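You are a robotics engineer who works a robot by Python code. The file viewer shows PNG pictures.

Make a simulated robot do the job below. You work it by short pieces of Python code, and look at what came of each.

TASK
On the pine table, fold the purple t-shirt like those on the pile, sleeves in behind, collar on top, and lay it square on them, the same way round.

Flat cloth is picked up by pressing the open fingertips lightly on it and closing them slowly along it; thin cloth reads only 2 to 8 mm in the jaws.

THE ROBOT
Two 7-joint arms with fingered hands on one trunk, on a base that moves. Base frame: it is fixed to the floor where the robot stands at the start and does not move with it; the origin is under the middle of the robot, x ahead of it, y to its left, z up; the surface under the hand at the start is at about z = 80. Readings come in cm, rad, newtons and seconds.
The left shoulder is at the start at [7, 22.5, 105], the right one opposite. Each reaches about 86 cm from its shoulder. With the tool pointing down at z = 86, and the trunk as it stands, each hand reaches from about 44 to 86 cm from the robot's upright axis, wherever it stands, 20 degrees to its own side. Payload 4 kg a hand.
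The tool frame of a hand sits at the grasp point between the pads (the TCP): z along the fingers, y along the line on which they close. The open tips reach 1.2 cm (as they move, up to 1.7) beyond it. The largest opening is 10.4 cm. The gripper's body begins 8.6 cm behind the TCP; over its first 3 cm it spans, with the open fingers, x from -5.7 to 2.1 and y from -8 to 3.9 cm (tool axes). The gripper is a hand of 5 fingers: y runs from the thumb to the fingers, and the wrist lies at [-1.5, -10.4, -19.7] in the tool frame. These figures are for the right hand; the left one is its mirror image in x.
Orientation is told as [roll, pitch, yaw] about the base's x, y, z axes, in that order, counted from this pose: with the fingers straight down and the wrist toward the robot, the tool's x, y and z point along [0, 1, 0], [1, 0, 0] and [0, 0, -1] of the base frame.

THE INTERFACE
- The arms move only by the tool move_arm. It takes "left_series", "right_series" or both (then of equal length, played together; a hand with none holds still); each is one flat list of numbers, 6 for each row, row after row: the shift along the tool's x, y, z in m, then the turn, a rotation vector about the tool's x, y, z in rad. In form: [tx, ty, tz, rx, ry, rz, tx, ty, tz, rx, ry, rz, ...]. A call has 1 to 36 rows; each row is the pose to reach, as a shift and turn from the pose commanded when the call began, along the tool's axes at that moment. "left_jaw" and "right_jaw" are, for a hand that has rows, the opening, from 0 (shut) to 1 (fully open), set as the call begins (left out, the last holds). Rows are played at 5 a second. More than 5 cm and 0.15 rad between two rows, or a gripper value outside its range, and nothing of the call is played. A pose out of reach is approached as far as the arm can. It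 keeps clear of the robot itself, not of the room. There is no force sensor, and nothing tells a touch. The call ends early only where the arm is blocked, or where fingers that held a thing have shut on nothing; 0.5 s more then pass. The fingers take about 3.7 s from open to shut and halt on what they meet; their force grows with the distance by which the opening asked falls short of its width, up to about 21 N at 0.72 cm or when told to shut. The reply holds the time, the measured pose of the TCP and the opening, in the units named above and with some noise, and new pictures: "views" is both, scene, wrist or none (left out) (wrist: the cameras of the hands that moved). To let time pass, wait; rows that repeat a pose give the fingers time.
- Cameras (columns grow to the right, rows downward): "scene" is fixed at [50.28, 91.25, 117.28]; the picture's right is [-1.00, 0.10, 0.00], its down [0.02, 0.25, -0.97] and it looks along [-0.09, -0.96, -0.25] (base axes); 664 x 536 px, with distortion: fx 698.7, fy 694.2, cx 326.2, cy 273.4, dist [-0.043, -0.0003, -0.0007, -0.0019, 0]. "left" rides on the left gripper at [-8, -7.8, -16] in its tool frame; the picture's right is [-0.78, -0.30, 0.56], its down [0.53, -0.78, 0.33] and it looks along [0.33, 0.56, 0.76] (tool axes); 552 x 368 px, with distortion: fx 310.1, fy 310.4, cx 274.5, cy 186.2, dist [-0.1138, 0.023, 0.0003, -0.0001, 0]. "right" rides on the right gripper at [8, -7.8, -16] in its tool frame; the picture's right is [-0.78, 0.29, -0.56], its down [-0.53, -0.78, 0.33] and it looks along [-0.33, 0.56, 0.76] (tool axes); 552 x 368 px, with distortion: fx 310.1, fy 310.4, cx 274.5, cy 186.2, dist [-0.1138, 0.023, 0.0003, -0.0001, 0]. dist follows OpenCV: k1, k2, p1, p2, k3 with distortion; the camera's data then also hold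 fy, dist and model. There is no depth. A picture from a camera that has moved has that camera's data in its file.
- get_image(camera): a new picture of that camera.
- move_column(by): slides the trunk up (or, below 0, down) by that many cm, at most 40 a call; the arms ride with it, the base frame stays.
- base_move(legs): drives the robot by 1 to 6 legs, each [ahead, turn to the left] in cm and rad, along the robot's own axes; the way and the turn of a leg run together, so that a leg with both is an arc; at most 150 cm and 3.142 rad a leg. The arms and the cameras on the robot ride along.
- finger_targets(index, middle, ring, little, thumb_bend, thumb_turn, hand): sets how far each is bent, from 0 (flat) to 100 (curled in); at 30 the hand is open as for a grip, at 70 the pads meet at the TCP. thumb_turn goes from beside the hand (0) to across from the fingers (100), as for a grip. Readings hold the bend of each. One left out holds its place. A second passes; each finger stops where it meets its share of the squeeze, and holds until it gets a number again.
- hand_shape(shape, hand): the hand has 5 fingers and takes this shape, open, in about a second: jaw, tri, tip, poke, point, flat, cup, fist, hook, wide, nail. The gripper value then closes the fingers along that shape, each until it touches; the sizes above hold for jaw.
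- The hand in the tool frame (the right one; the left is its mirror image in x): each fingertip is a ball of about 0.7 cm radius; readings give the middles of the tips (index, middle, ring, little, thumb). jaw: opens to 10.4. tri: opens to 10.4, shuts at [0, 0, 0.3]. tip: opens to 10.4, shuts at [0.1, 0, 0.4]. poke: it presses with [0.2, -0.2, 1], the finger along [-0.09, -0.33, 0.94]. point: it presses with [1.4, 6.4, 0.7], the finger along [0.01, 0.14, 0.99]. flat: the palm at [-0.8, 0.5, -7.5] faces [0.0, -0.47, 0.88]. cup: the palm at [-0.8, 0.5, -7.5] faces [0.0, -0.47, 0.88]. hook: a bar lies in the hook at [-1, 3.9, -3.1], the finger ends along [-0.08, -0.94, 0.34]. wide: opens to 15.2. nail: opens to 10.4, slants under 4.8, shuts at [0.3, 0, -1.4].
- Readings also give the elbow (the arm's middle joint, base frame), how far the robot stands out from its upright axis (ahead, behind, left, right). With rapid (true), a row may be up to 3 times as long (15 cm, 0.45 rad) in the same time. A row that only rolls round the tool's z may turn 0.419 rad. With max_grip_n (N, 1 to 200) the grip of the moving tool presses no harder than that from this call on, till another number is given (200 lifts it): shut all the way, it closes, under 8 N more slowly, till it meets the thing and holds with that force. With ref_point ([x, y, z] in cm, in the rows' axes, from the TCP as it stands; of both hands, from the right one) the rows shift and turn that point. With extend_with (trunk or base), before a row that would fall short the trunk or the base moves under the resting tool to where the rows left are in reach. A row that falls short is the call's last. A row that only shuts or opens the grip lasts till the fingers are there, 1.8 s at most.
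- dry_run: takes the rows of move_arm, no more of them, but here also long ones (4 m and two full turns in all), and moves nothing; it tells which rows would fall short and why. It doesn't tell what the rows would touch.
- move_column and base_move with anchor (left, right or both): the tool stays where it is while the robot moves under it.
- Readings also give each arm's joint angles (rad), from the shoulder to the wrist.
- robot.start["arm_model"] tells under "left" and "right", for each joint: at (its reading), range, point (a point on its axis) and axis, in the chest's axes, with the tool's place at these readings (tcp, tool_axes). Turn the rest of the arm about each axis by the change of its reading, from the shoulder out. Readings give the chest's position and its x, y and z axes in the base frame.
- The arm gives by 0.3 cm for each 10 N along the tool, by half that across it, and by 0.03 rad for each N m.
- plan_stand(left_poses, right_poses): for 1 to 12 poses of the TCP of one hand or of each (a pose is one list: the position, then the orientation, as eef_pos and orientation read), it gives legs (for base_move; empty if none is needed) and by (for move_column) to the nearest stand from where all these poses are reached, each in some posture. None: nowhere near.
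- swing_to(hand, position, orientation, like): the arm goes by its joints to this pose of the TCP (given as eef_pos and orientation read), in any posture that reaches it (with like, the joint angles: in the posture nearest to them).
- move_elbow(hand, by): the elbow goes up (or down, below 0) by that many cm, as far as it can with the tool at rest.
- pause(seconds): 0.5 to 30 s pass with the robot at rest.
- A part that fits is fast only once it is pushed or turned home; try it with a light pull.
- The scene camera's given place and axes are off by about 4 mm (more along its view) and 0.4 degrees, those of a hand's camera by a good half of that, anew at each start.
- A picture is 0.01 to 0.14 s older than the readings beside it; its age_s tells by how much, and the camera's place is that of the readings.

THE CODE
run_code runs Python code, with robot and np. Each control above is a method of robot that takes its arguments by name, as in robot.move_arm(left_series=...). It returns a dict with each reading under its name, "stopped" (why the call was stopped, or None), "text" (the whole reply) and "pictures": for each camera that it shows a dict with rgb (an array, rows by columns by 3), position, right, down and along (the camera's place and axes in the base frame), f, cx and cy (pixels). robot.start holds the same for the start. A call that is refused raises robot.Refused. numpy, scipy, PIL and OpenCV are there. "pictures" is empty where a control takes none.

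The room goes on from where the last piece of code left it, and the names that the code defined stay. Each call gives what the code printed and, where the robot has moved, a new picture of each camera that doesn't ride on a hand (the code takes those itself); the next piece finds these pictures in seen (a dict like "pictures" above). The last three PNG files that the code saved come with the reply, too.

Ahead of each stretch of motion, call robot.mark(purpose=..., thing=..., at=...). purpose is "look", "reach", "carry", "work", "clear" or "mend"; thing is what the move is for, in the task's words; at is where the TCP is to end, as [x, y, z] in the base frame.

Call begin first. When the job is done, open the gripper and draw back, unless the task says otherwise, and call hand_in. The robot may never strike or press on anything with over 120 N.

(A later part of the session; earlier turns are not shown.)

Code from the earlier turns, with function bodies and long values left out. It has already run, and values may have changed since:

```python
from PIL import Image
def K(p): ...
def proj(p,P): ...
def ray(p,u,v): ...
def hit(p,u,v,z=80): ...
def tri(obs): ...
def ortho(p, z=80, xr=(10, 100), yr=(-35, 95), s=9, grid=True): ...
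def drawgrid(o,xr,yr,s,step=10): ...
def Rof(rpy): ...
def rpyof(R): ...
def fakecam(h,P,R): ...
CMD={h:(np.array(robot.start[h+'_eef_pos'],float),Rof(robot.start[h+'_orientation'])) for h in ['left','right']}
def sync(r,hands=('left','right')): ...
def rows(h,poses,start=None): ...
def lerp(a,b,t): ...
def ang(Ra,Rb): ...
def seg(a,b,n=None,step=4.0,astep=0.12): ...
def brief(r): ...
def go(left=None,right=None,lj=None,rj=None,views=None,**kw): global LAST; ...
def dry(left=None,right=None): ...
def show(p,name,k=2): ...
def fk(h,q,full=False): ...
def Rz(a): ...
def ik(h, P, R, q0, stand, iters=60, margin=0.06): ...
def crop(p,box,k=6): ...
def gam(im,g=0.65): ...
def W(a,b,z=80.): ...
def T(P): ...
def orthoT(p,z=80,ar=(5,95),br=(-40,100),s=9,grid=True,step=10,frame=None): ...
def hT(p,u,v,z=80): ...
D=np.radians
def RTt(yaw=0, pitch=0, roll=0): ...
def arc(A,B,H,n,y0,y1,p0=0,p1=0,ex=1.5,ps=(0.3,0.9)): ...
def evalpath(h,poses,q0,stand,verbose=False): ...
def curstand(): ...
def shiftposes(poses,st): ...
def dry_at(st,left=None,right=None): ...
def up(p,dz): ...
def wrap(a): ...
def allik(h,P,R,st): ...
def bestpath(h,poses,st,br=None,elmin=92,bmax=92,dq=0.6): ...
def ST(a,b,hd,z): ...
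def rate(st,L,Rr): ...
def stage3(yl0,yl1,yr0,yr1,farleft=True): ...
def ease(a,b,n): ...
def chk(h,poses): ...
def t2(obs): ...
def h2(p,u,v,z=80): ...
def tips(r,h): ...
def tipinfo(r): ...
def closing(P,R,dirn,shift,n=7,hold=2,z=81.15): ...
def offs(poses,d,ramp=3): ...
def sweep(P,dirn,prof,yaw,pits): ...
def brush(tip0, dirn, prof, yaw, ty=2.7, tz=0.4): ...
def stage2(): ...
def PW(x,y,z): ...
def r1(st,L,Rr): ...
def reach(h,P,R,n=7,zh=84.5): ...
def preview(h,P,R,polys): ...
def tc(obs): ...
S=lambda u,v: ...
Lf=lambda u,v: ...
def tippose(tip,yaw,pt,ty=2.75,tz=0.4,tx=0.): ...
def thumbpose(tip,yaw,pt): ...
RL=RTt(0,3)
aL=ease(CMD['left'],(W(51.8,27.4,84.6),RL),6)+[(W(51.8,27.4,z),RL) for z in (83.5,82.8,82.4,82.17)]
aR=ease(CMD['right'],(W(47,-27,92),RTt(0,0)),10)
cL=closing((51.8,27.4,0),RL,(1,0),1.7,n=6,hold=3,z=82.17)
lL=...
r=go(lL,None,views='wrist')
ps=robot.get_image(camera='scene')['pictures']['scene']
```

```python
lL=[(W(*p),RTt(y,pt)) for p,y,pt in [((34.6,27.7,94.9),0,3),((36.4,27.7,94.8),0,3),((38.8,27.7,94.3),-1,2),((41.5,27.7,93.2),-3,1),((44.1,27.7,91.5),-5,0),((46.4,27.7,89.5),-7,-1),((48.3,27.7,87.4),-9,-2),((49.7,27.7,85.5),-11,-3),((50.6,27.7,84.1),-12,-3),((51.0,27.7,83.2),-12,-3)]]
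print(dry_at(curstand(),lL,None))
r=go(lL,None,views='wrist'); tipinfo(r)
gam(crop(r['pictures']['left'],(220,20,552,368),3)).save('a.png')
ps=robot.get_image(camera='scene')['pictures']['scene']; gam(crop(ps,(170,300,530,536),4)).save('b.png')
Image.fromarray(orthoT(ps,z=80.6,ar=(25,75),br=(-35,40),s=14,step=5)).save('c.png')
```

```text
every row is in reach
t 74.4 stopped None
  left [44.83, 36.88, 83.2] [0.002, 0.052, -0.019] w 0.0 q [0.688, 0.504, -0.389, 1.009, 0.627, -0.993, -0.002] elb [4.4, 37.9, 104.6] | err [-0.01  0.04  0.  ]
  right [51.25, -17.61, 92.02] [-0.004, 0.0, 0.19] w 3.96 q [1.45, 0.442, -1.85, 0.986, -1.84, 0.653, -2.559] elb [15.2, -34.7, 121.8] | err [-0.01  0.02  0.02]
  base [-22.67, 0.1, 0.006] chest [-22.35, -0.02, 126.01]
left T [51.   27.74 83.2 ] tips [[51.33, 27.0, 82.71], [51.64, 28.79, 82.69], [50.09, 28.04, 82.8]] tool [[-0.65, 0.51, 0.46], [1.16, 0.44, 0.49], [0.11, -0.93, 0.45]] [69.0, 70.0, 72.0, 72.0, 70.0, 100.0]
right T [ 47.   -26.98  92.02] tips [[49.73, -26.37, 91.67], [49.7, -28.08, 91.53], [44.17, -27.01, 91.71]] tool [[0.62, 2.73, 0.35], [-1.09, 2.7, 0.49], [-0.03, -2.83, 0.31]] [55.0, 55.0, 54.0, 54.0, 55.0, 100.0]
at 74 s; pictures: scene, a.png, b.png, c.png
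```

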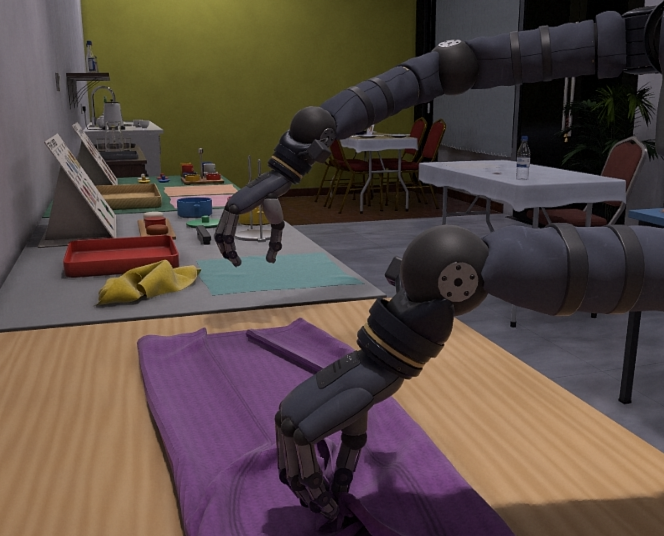

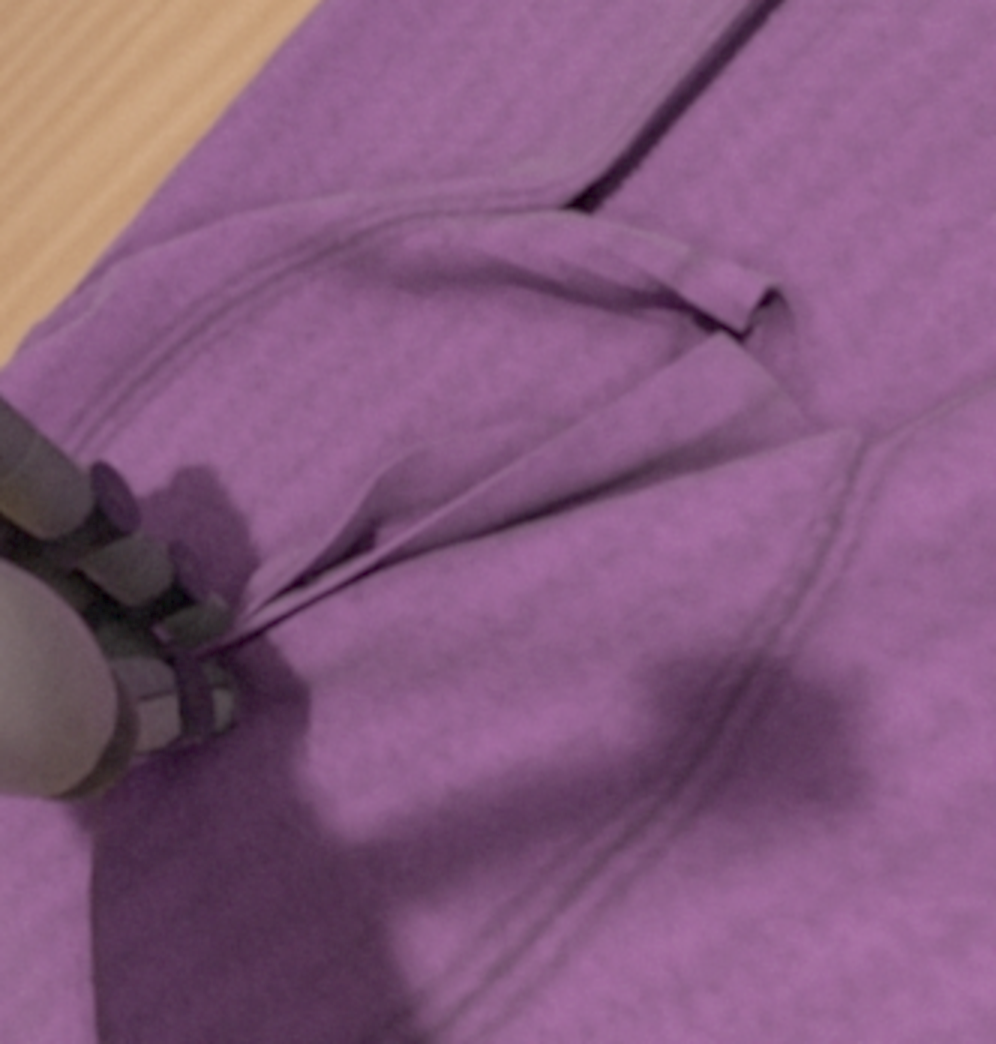

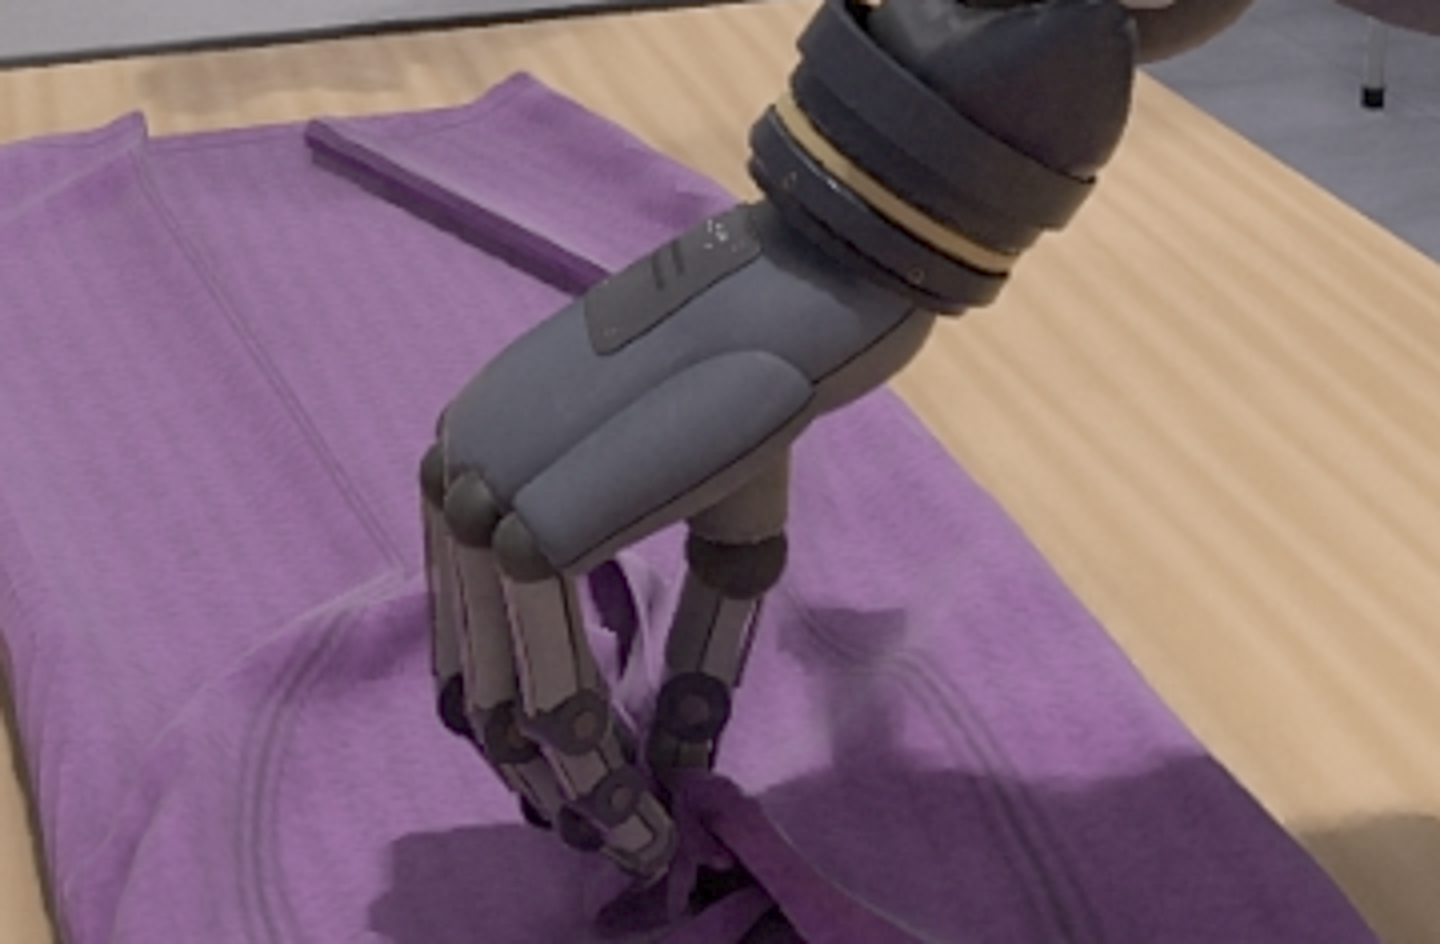

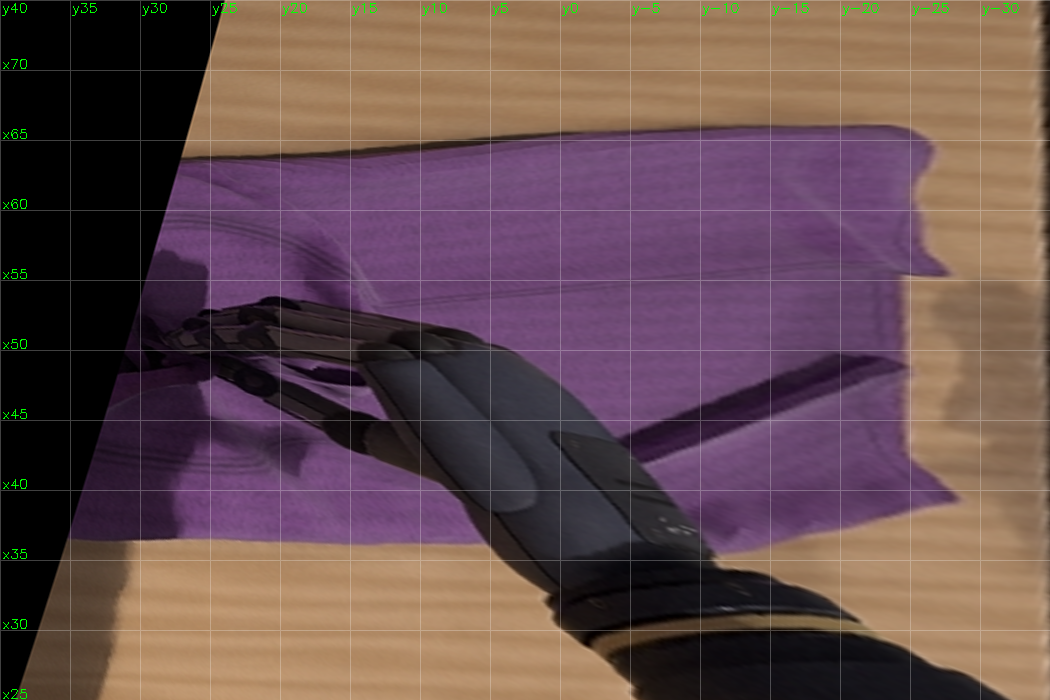

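```python
prof=[(0,83.2),(0.1,83.2),(0.4,83.2),(0.8,83.2),(1.2,83.2),(1.6,83.2),(2.0,83.25)]
pits=[-3,-2,0,2,4,6,8]
sL=sweep((51.0,27.7),(0.98,-0.2),prof,-12,pits)
tl=T(sL[-1][0]+sL[-1][1]@[0,-2.85,0.3]); print(tl)
bL=brush(tl,(0.98,-0.2),[(0.9,82.65,10),(2,82.7,12),(3.2,82.7,14),(4.4,82.7,16),(5.6,82.75,18),(6.7,83,20),(7.4,84,21),(7.4,86,20)],-12,-2.85,0.3)
back=ease(bL[-1],(W(43,34,99),RTt(0,-10)),9)
t=dry_at(curstand(),sL+bL+back,None); print(t)
if 'every row' in t:
    r=go(sL+bL+back,None,lj=0.385,views='wrist')
    pL11=robot.get_image(camera='left')['pictures']['left'];pR11=robot.get_image(camera='right')['pictures']['right'];pS11=robot.get_image(camera='scene')['pictures']['scene']
    gam(Image.fromarray(orthoT(pL11,z=81,ar=(28,72),br=(0,52),s=20,step=5))).save('a.png')
    gam(Image.fromarray(orthoT(pR11,z=80.8,ar=(28,72),br=(-32,20),s=20,step=5))).save('b.png')
    gam(crop(pS11,(130,300,530,536),3)).save('c.png')
```

```text
[50.24024879 27.87810096 82.55627624]
every row is in reach
t 80.6 stopped None
  left [35.74, 41.61, 98.92] [-0.003, 0.176, 0.19] w 3.83 q [0.642, 0.764, -0.237, 1.548, 0.702, -1.578, 0.323] elb [0.4, 45.1, 107.8] | err [-0.05  0.09 -0.08]
  right [51.26, -17.61, 92.01] [-0.004, 0.0, 0.19] w 3.96 q [1.45, 0.442, -1.85, 0.988, -1.84, 0.654, -2.559] elb [15.2, -34.7, 121.8] | err [0.   0.02 0.01]
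  base [-22.67, 0.1, 0.006] chest [-22.33, -0.02, 125.98]
at 81 s; pictures: scene, a.png, b.png, c.png
```

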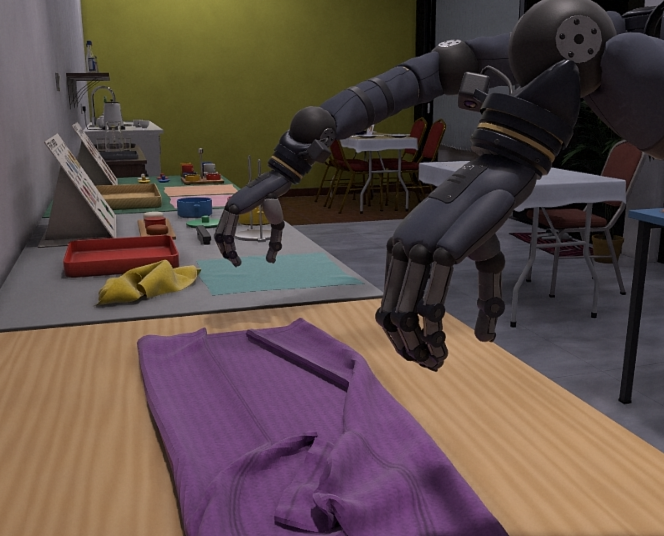

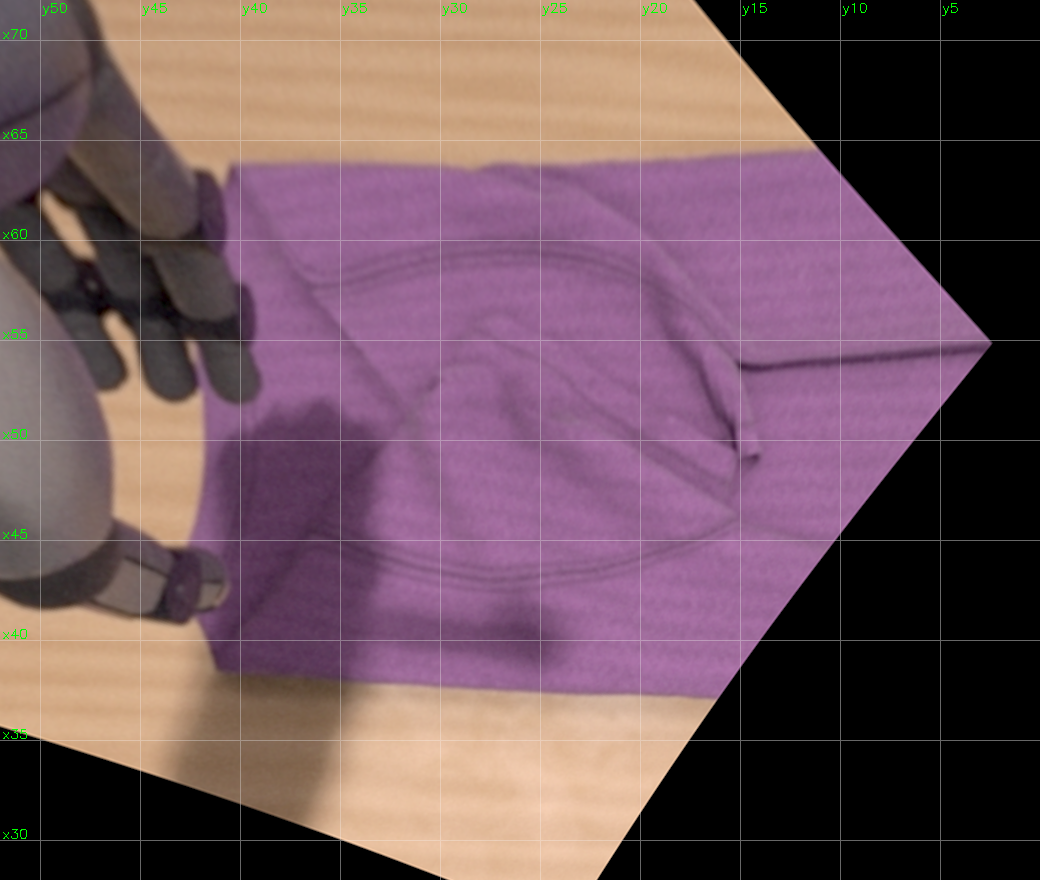

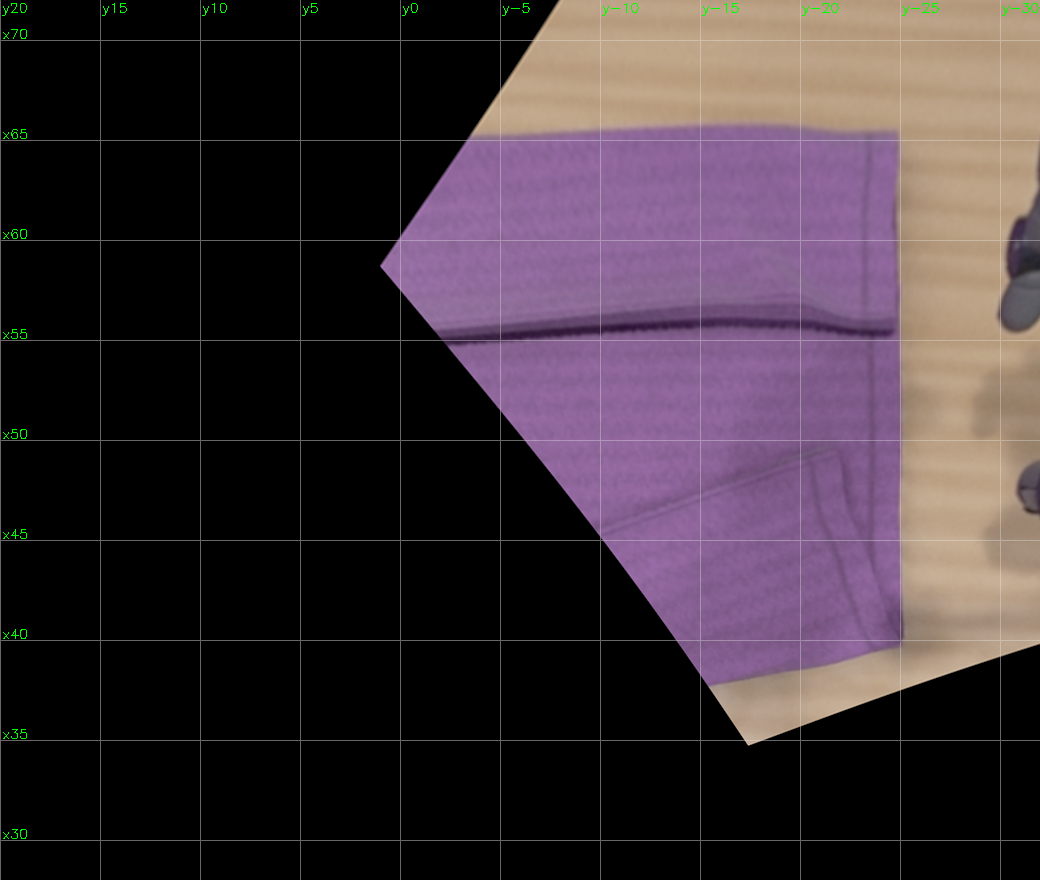

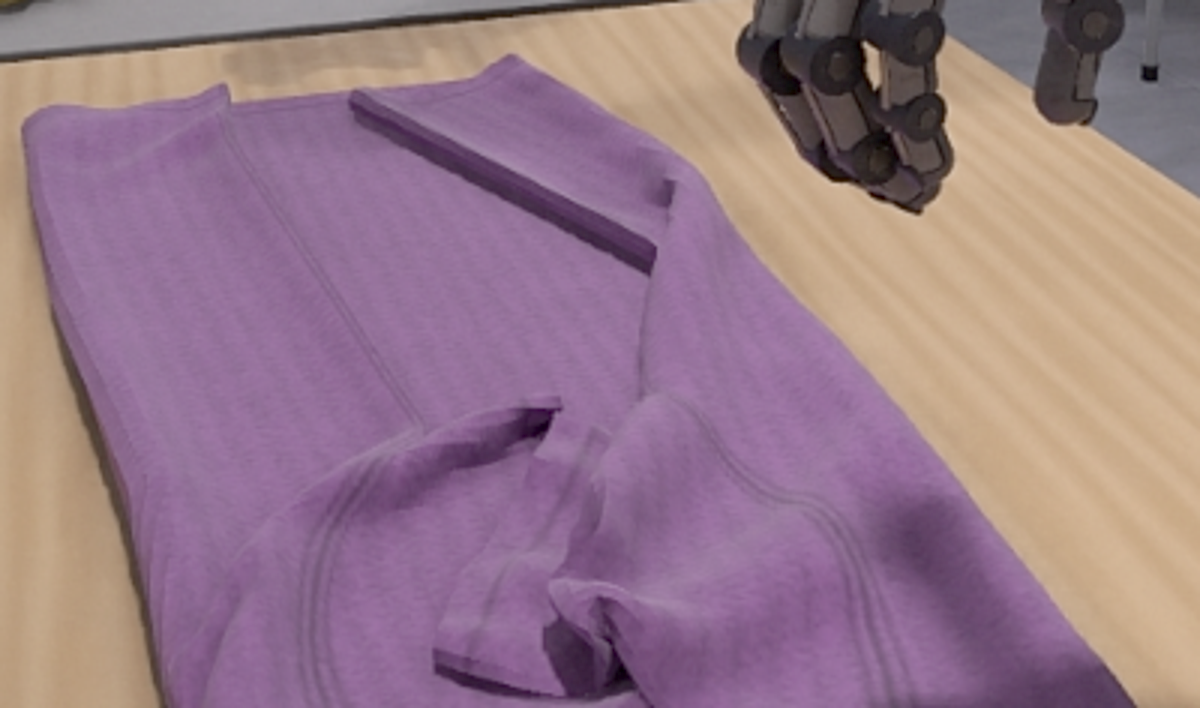

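```python
robot.mark(purpose='mend',thing='kinked near flap of the purple t-shirt',at=[float(x) for x in W(48.4,-20.4,81.7)])
RR=RTt(10,-1)
dR=reach('right',(48.5,-20.3,81.7),RR,n=6,zh=85)
cR=closing((48.5,-20.3,0),RR,(-np.cos(D(10)),-np.sin(D(10))),1.5,n=6,hold=3,z=81.7)
pull=[(W(*p),RTt(y,-1)) for p,y in [((46.9,-20.7,82.3),9),((46.5,-21.2,83),8),((45.9,-22.1,83.5),6),((45.2,-23.1,83.6),4),((44.6,-23.9,83.3),2),((44.3,-24.3,82.7),0)]]
t=dry_at(curstand(),None,dR+cR+pull); print(t)
if 'every row' in t:
    r=go(None,dR,rj=0.32,views='wrist'); tipinfo(r)
    gam(crop(r['pictures']['right'],(100,100,400,368),4)).save('a.png')
    r=go(None,cR,rj=0,views='wrist',max_grip_n=10); tipinfo(r)
    r=go(None,pull[:2],views='wrist'); tipinfo(r)
    gam(crop(r['pictures']['right'],(100,100,400,368),4)).save('b.png')
    ps=robot.get_image(camera='scene')['pictures']['scene']; gam(crop(ps,(180,280,420,440),5)).save('c.png')
```

```text
right hand would fall short: row 9, 10 (row 9: joint 7 at its end (1 is at the shoulder); short by 0.6 cm and 0.0 rad; another posture of the arm reaches the last pose; with extend_with the robot looks for a place from which the rows are in reach)
at 81 s; pictures: scene
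```

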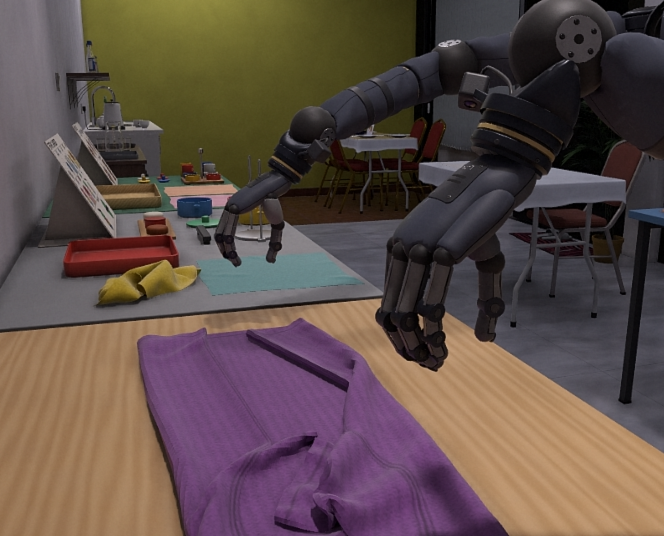

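```python
RR=RTt(3,0)
dR=reach('right',(48.4,-20.0,81.7),RR,n=6,zh=85)
cR=closing((48.4,-20.0,0),RR,(-np.cos(D(3)),-np.sin(D(3))),1.5,n=6,hold=3,z=81.7)
pull=[(W(*p),RTt(y,0)) for p,y in [((46.8,-20.2,82.3),3),((46.4,-20.7,83),1),((45.8,-21.6,83.5),-2),((45.1,-22.6,83.6),-5),((44.5,-23.4,83.3),-8),((44.2,-23.8,82.7),-10)]]
t=dry_at(curstand(),None,dR+cR+pull); print(t)
if 'every row' in t:
    r=go(None,dR,rj=0.32,views='wrist'); tipinfo(r)
    gam(crop(r['pictures']['right'],(100,100,400,368),4)).save('a.png')
    r=go(None,cR,rj=0,views='wrist',max_grip_n=10); tipinfo(r)
    r=go(None,pull[:2],views='wrist'); tipinfo(r)
    gam(crop(r['pictures']['right'],(100,100,400,368),4)).save('b.png')
    ps=robot.get_image(camera='scene')['pictures']['scene']; gam(crop(ps,(180,280,420,440),5)).save('c.png')
```

```text
every row is in reach
t 82.9 stopped None
  left [35.78, 41.62, 98.92] [-0.003, 0.176, 0.19] w 3.83 q [0.642, 0.764, -0.239, 1.546, 0.702, -1.578, 0.321] elb [0.4, 45.1, 107.8] | err [-0.01  0.1  -0.08]
  right [51.33, -10.47, 81.69] [-0.004, 0.002, 0.239] w 3.26 q [1.236, 0.152, -1.827, 0.592, -1.799, 0.513, -2.698] elb [15.7, -25.4, 114.7] | err [ 0.02  0.02 -0.01]
  base [-22.67, 0.1, 0.006] chest [-22.34, 0.0, 125.98]
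left T [43.   34.1  98.92] tips [[45.61, 33.53, 98.03], [45.53, 35.24, 98.11], [40.14, 34.18, 99.11]] tool [[-0.57, 2.72, 0.42], [1.14, 2.63, 0.35], [0.08, -2.85, 0.31]] [55.0, 55.0, 55.0, 55.0, 56.0, 100.0]
right T [ 48.42 -19.99  81.69] tips [[50.75, -19.25, 81.34], [50.87, -20.86, 81.32], [45.92, -20.15, 81.43]] tool [[0.62, 2.36, 0.34], [-0.99, 2.4, 0.37], [-0.04, -2.51, 0.27]] [57.0, 57.0, 57.0, 57.0, 57.0, 100.0]
t 85.2 stopped None
  left [35.76, 41.61, 98.93] [-0.003, 0.176, 0.19] w 3.83 q [0.642, 0.764, -0.239, 1.546, 0.702, -1.578, 0.321] elb [0.4, 45.1, 107.8] | err [-0.03  0.09 -0.07]
  right [49.87, -10.9, 81.73] [-0.004, 0.002, 0.239] w 0.0 q [1.264, 0.225, -1.88, 0.752, -1.913, 0.513, -2.524] elb [15.7, -27.8, 115.6] | err [ 0.02 -0.05  0.03]
  base [-22.67, 0.1, 0.006] chest [-22.36, -0.01, 125.98]
left T [42.98 34.1  98.93] tips [[45.59, 33.53, 98.04], [45.51, 35.24, 98.12], [40.12, 34.18, 99.12]] tool [[-0.57, 2.72, 0.42], [1.14, 2.63, 0.35], [0.08, -2.85, 0.31]] [55.0, 55.0, 55.0, 55.0, 56.0, 100.0]
right T [ 46.91 -20.13  81.73] tips [[47.15, -19.4, 81.28], [47.24, -21.22, 81.24], [45.91, -20.17, 81.42]] tool [[0.72, 0.28, 0.45], [-1.1, 0.28, 0.49], [0.01, -1.0, 0.31]] [69.0, 70.0, 72.0, 72.0, 70.0, 100.0]
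t 86.3 stopped None
  left [35.76, 41.6, 98.94] [-0.003, 0.176, 0.19] w 3.83 q [0.642, 0.764, -0.239, 1.546, 0.702, -1.578, 0.321] elb [0.4, 45.1, 107.8] | err [-0.03  0.08 -0.06]
  right [49.52, -11.59, 82.97] [-0.003, 0.002, 0.202] w 0.0 q [1.299, 0.269, -1.897, 0.843, -1.986, 0.548, -2.396] elb [15.7, -29.3, 116.7] | err [ 0.04 -0.04 -0.03]
  base [-22.67, 0.1, 0.006] chest [-22.36, -0.02, 125.98]
left T [42.98 34.09 98.94] tips [[45.59, 33.52, 98.05], [45.51, 35.23, 98.13], [40.12, 34.17, 99.13]] tool [[-0.57, 2.72, 0.42], [1.14, 2.63, 0.35], [0.08, -2.85, 0.31]] [55.0, 55.0, 55.0, 55.0, 56.0, 100.0]
right T [ 46.43 -20.74  82.97] tips [[46.76, -19.97, 82.58], [46.73, -21.84, 82.48], [45.43, -20.75, 82.66]] tool [[0.77, 0.33, 0.39], [-1.1, 0.28, 0.49], [0.01, -1.0, 0.31]] [69.0, 70.0, 72.0, 72.0, 70.0, 100.0]
at 86 s; pictures: scene, a.png, b.png, c.png
```

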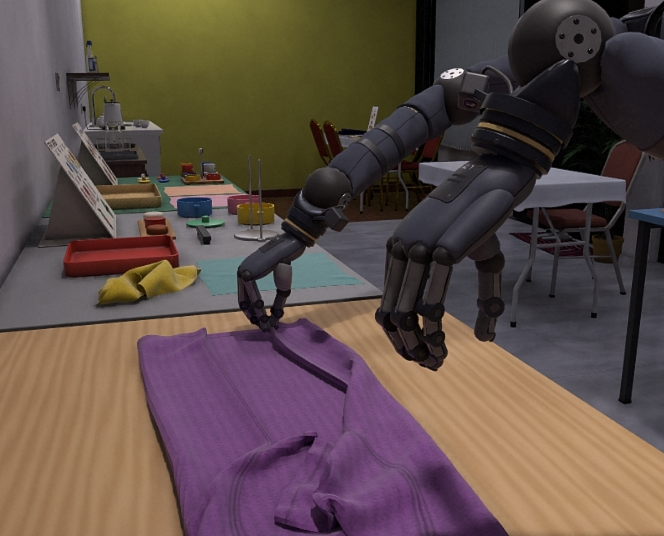

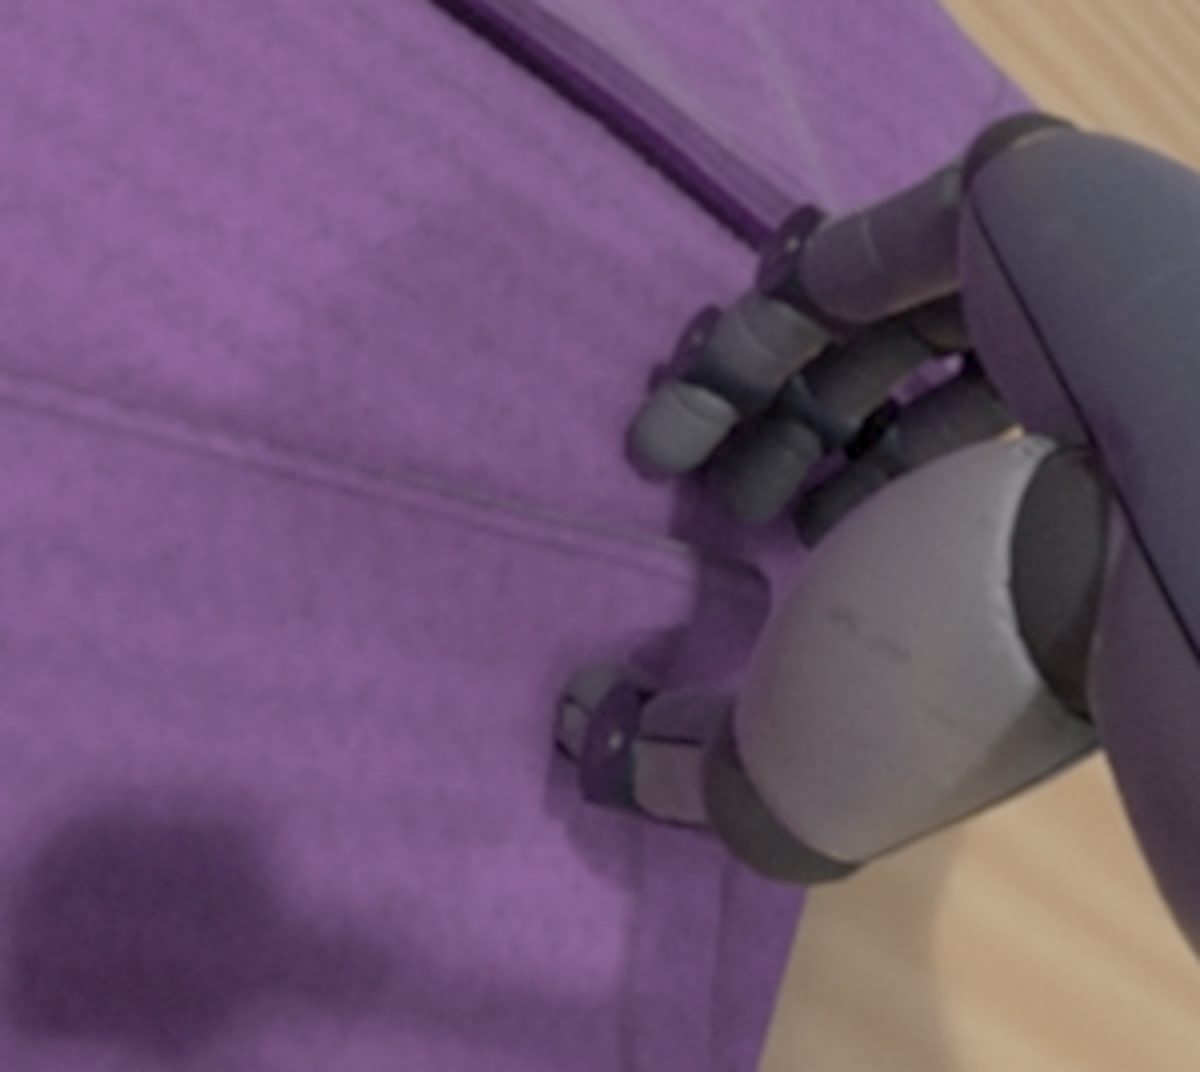

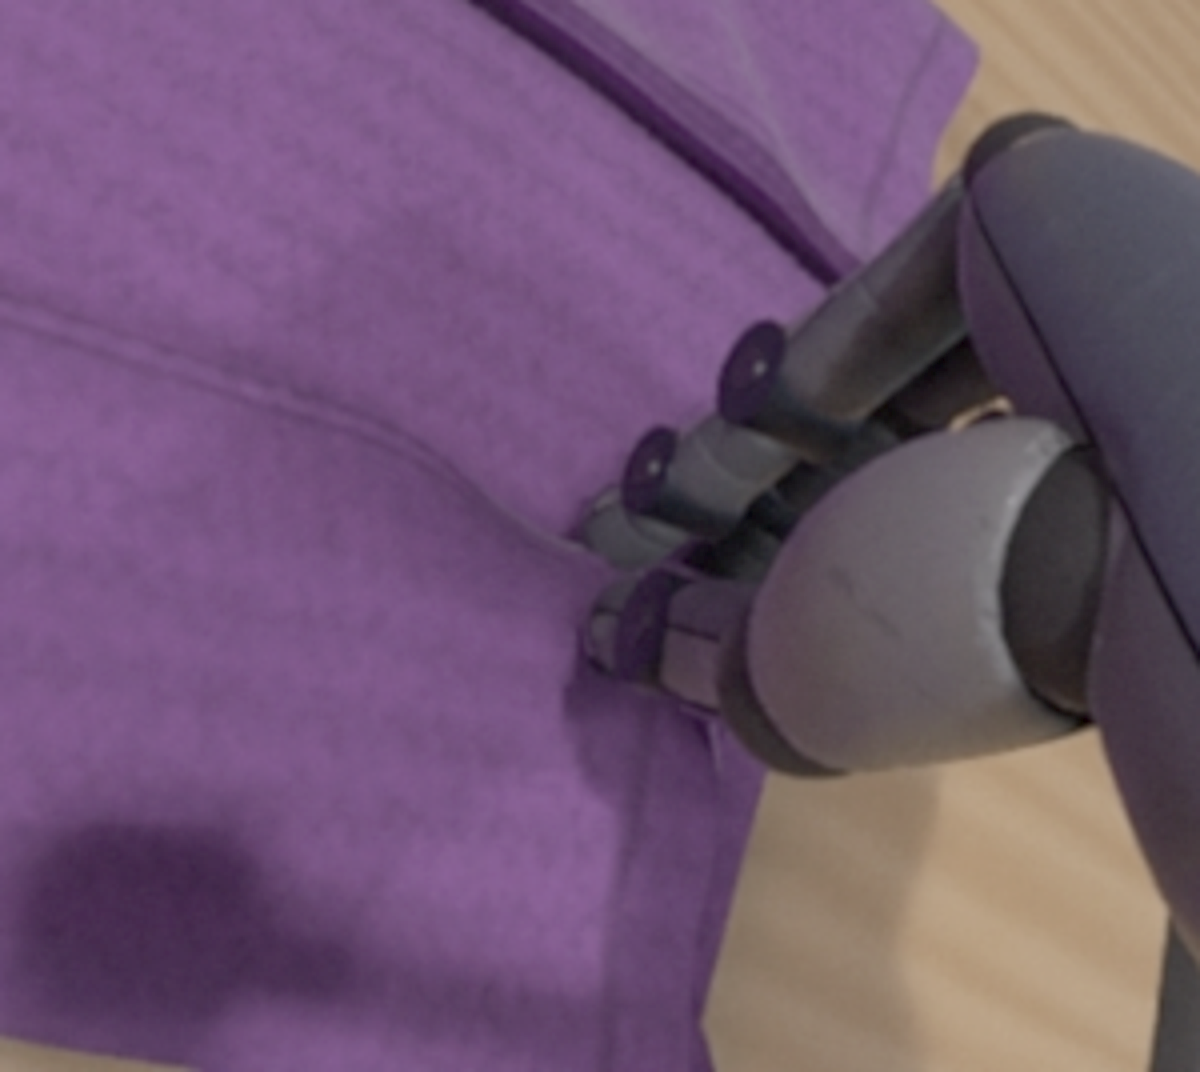

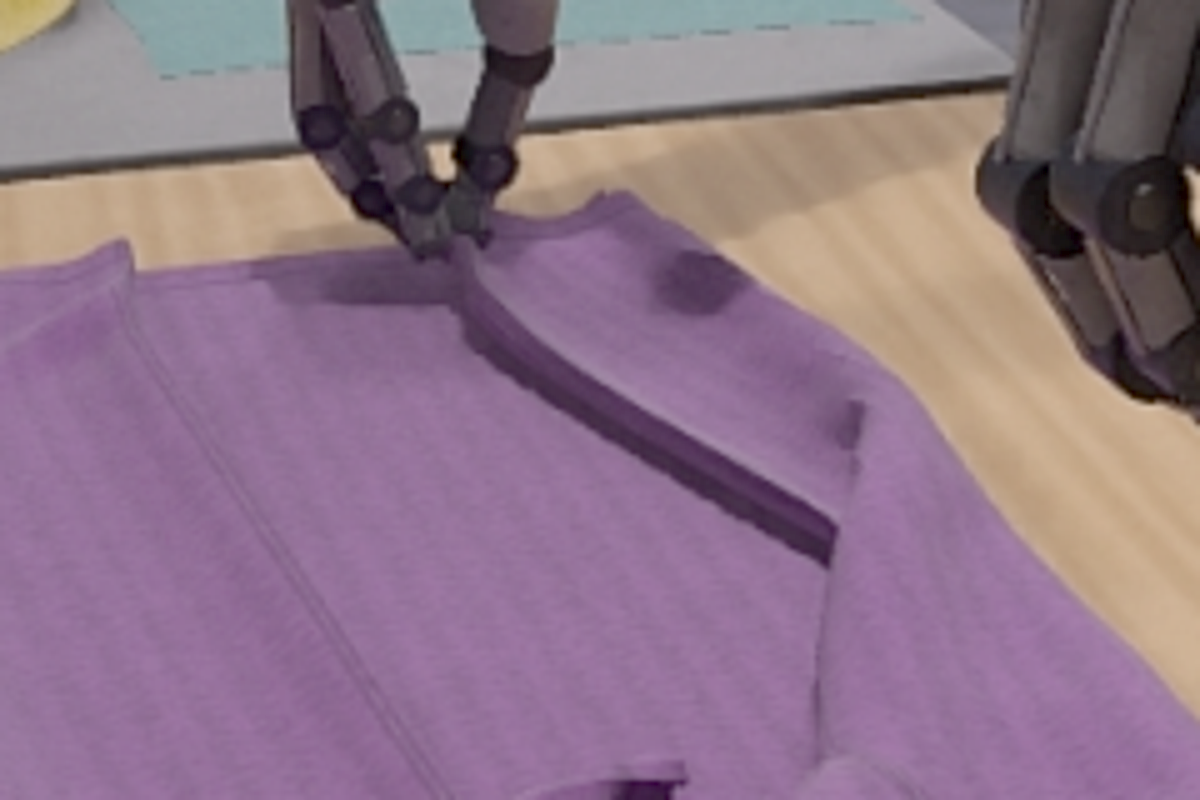

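```python
r=go(None,pull[2:],views='wrist'); tipinfo(r)
gam(Image.fromarray(orthoT(r['pictures']['right'],z=80.8,ar=(28,72),br=(-32,20),s=20,step=5))).save('a.png')
ps=robot.get_image(camera='scene')['pictures']['scene']; gam(crop(ps,(130,290,530,536),3)).save('b.png')
Image.fromarray(orthoT(ps,z=80.6,ar=(25,75),br=(-35,40),s=14,step=5)).save('c.png')
```

```text
t 87.6 stopped None
  left [35.77, 41.62, 98.92] [-0.003, 0.176, 0.19] w 3.83 q [0.642, 0.764, -0.239, 1.546, 0.702, -1.578, 0.321] elb [0.4, 45.1, 107.8] | err [-0.02  0.1  -0.08]
  right [47.98, -14.99, 82.69] [-0.002, -0.004, 0.019] w 0.0 q [1.311, 0.363, -1.918, 1.004, -2.218, 0.646, -2.019] elb [15.1, -32.3, 117.2] | err [ 0.08  0.02 -0.01]
  base [-22.67, 0.1, 0.006] chest [-22.34, 0.0, 125.98]
left T [42.99 34.11 98.92] tips [[45.6, 33.53, 98.03], [45.52, 35.24, 98.11], [40.13, 34.18, 99.11]] tool [[-0.57, 2.72, 0.42], [1.14, 2.63, 0.35], [0.08, -2.85, 0.31]] [55.0, 55.0, 55.0, 55.0, 56.0, 100.0]
right T [ 44.28 -23.79  82.69] tips [[44.74, -23.09, 82.3], [44.37, -24.93, 82.2], [43.3, -23.61, 82.38]] tool [[0.77, 0.33, 0.39], [-1.1, 0.28, 0.49], [0.01, -1.0, 0.31]] [69.0, 70.0, 72.0, 72.0, 70.0, 100.0]
at 88 s; pictures: scene, a.png, b.png, c.png
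```

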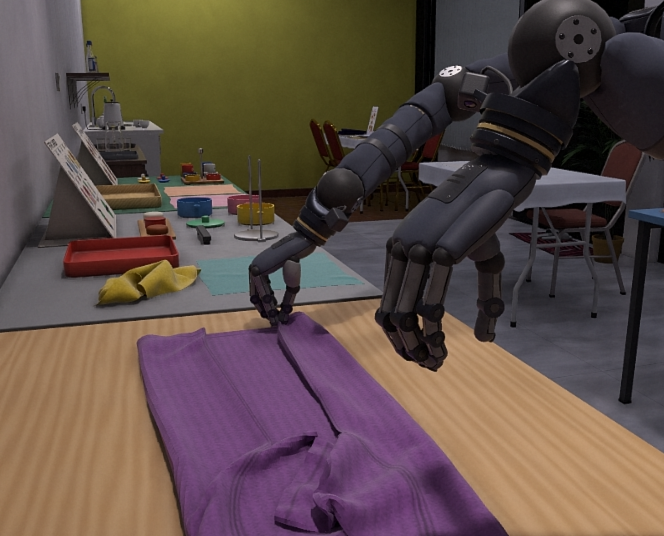

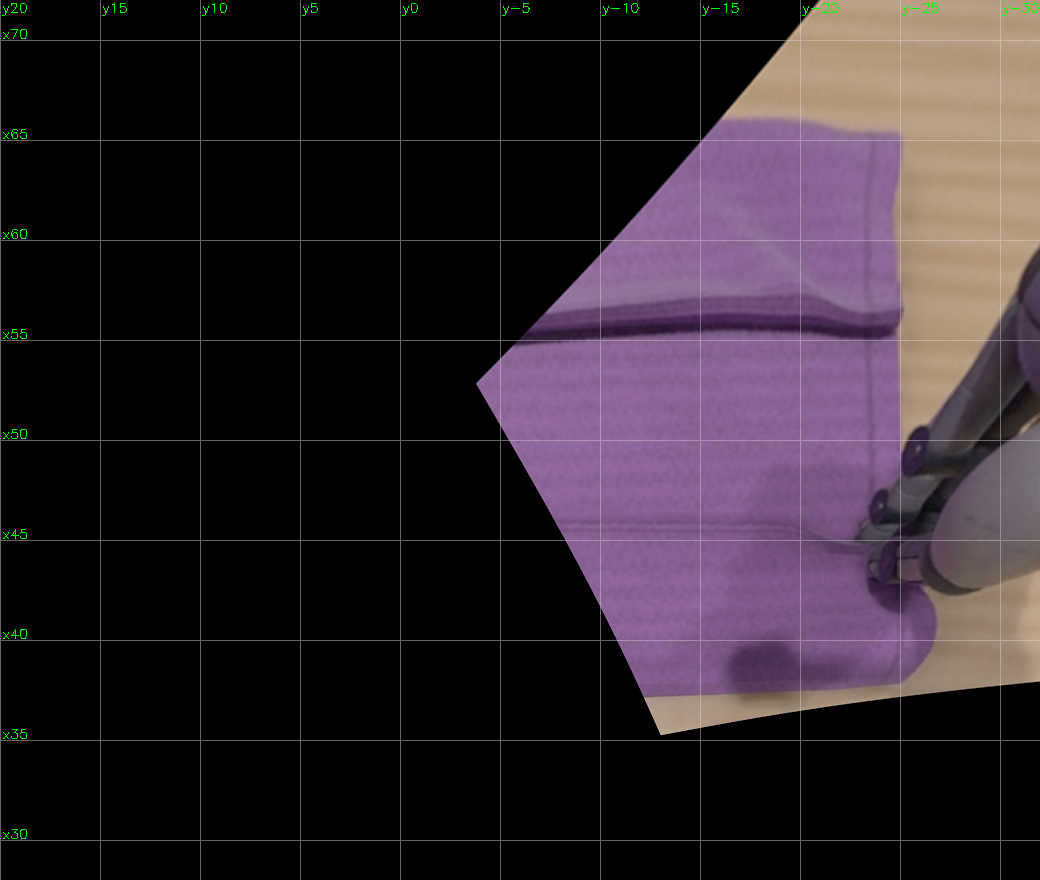

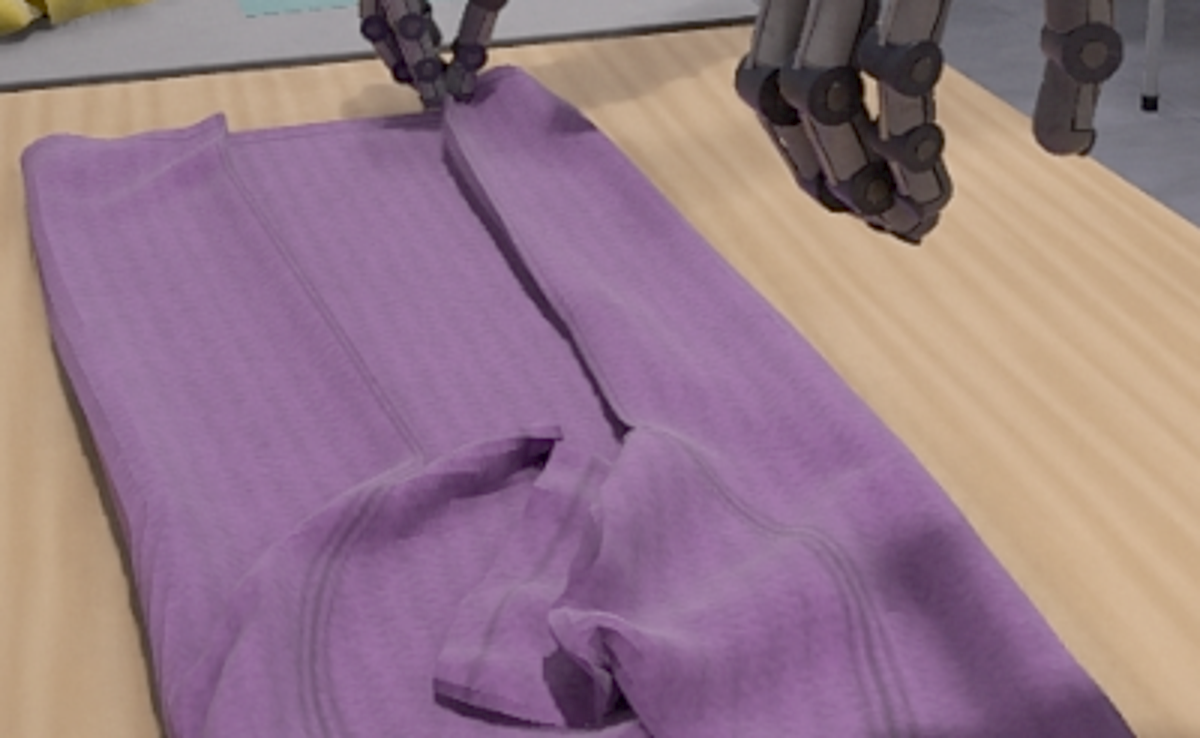

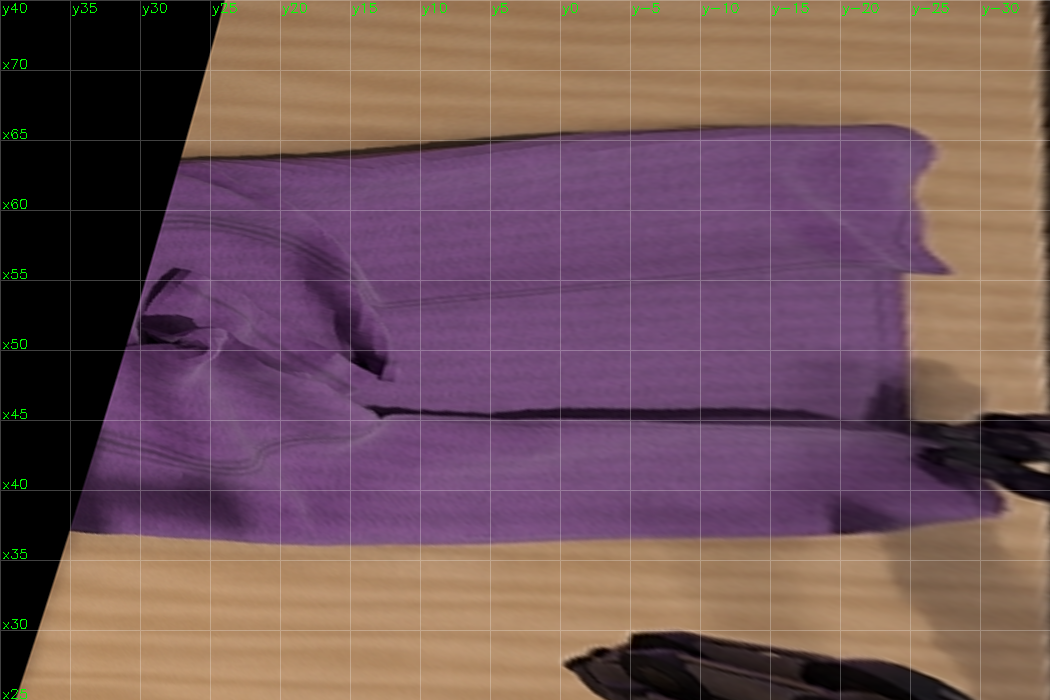

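```python
robot.mark(purpose='clear',thing='near flap of the purple t-shirt',at=[float(x) for x in W(47,-26,92)])
rel=[(W(*p),RTt(y,pt)) for p,y,pt in [((44.6,-23.7,82.5),-9,1),((44.9,-23.7,82.45),-8,2),((45.3,-23.7,82.45),-7,3),((45.8,-23.7,82.5),-6,4),((46.4,-23.7,82.55),-5,5),((47.1,-23.7,82.6),-4,6),((47.9,-23.7,82.7),-3,7),((48.8,-23.7,83.0),-2,8),((49.4,-23.8,84.2),-1,8),((49.3,-24.3,86.5),0,6),((48.4,-25.2,89.5),0,3),((47,-26,92),0,0)]]
t=dry_at(curstand(),None,rel); print(t)
if 'every row' in t:
    r=go(None,rel,rj=0.385,views='wrist')
    pR12=robot.get_image(camera='right')['pictures']['right']
    gam(Image.fromarray(orthoT(pR12,z=80.7,ar=(28,72),br=(-32,20),s=20,step=5))).save('a.png')
    ps=robot.get_image(camera='scene')['pictures']['scene']; gam(crop(ps,(130,290,530,536),3)).save('b.png')
```

```text
every row is in reach
t 90.5 stopped None
  left [35.75, 41.6, 98.94] [-0.003, 0.176, 0.19] w 3.83 q [0.642, 0.764, -0.239, 1.546, 0.702, -1.578, 0.321] elb [0.4, 45.1, 107.8] | err [-0.04  0.08 -0.06]
  right [51.03, -16.66, 92.09] [-0.007, -0.003, 0.189] w 3.91 q [1.48, 0.424, -1.909, 1.005, -1.838, 0.639, -2.499] elb [15.5, -34.2, 122.5] | err [-0.04 -0.02  0.09]
  base [-22.67, 0.1, 0.006] chest [-22.37, -0.01, 125.98]
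at 90 s; pictures: scene, a.png, b.png
```

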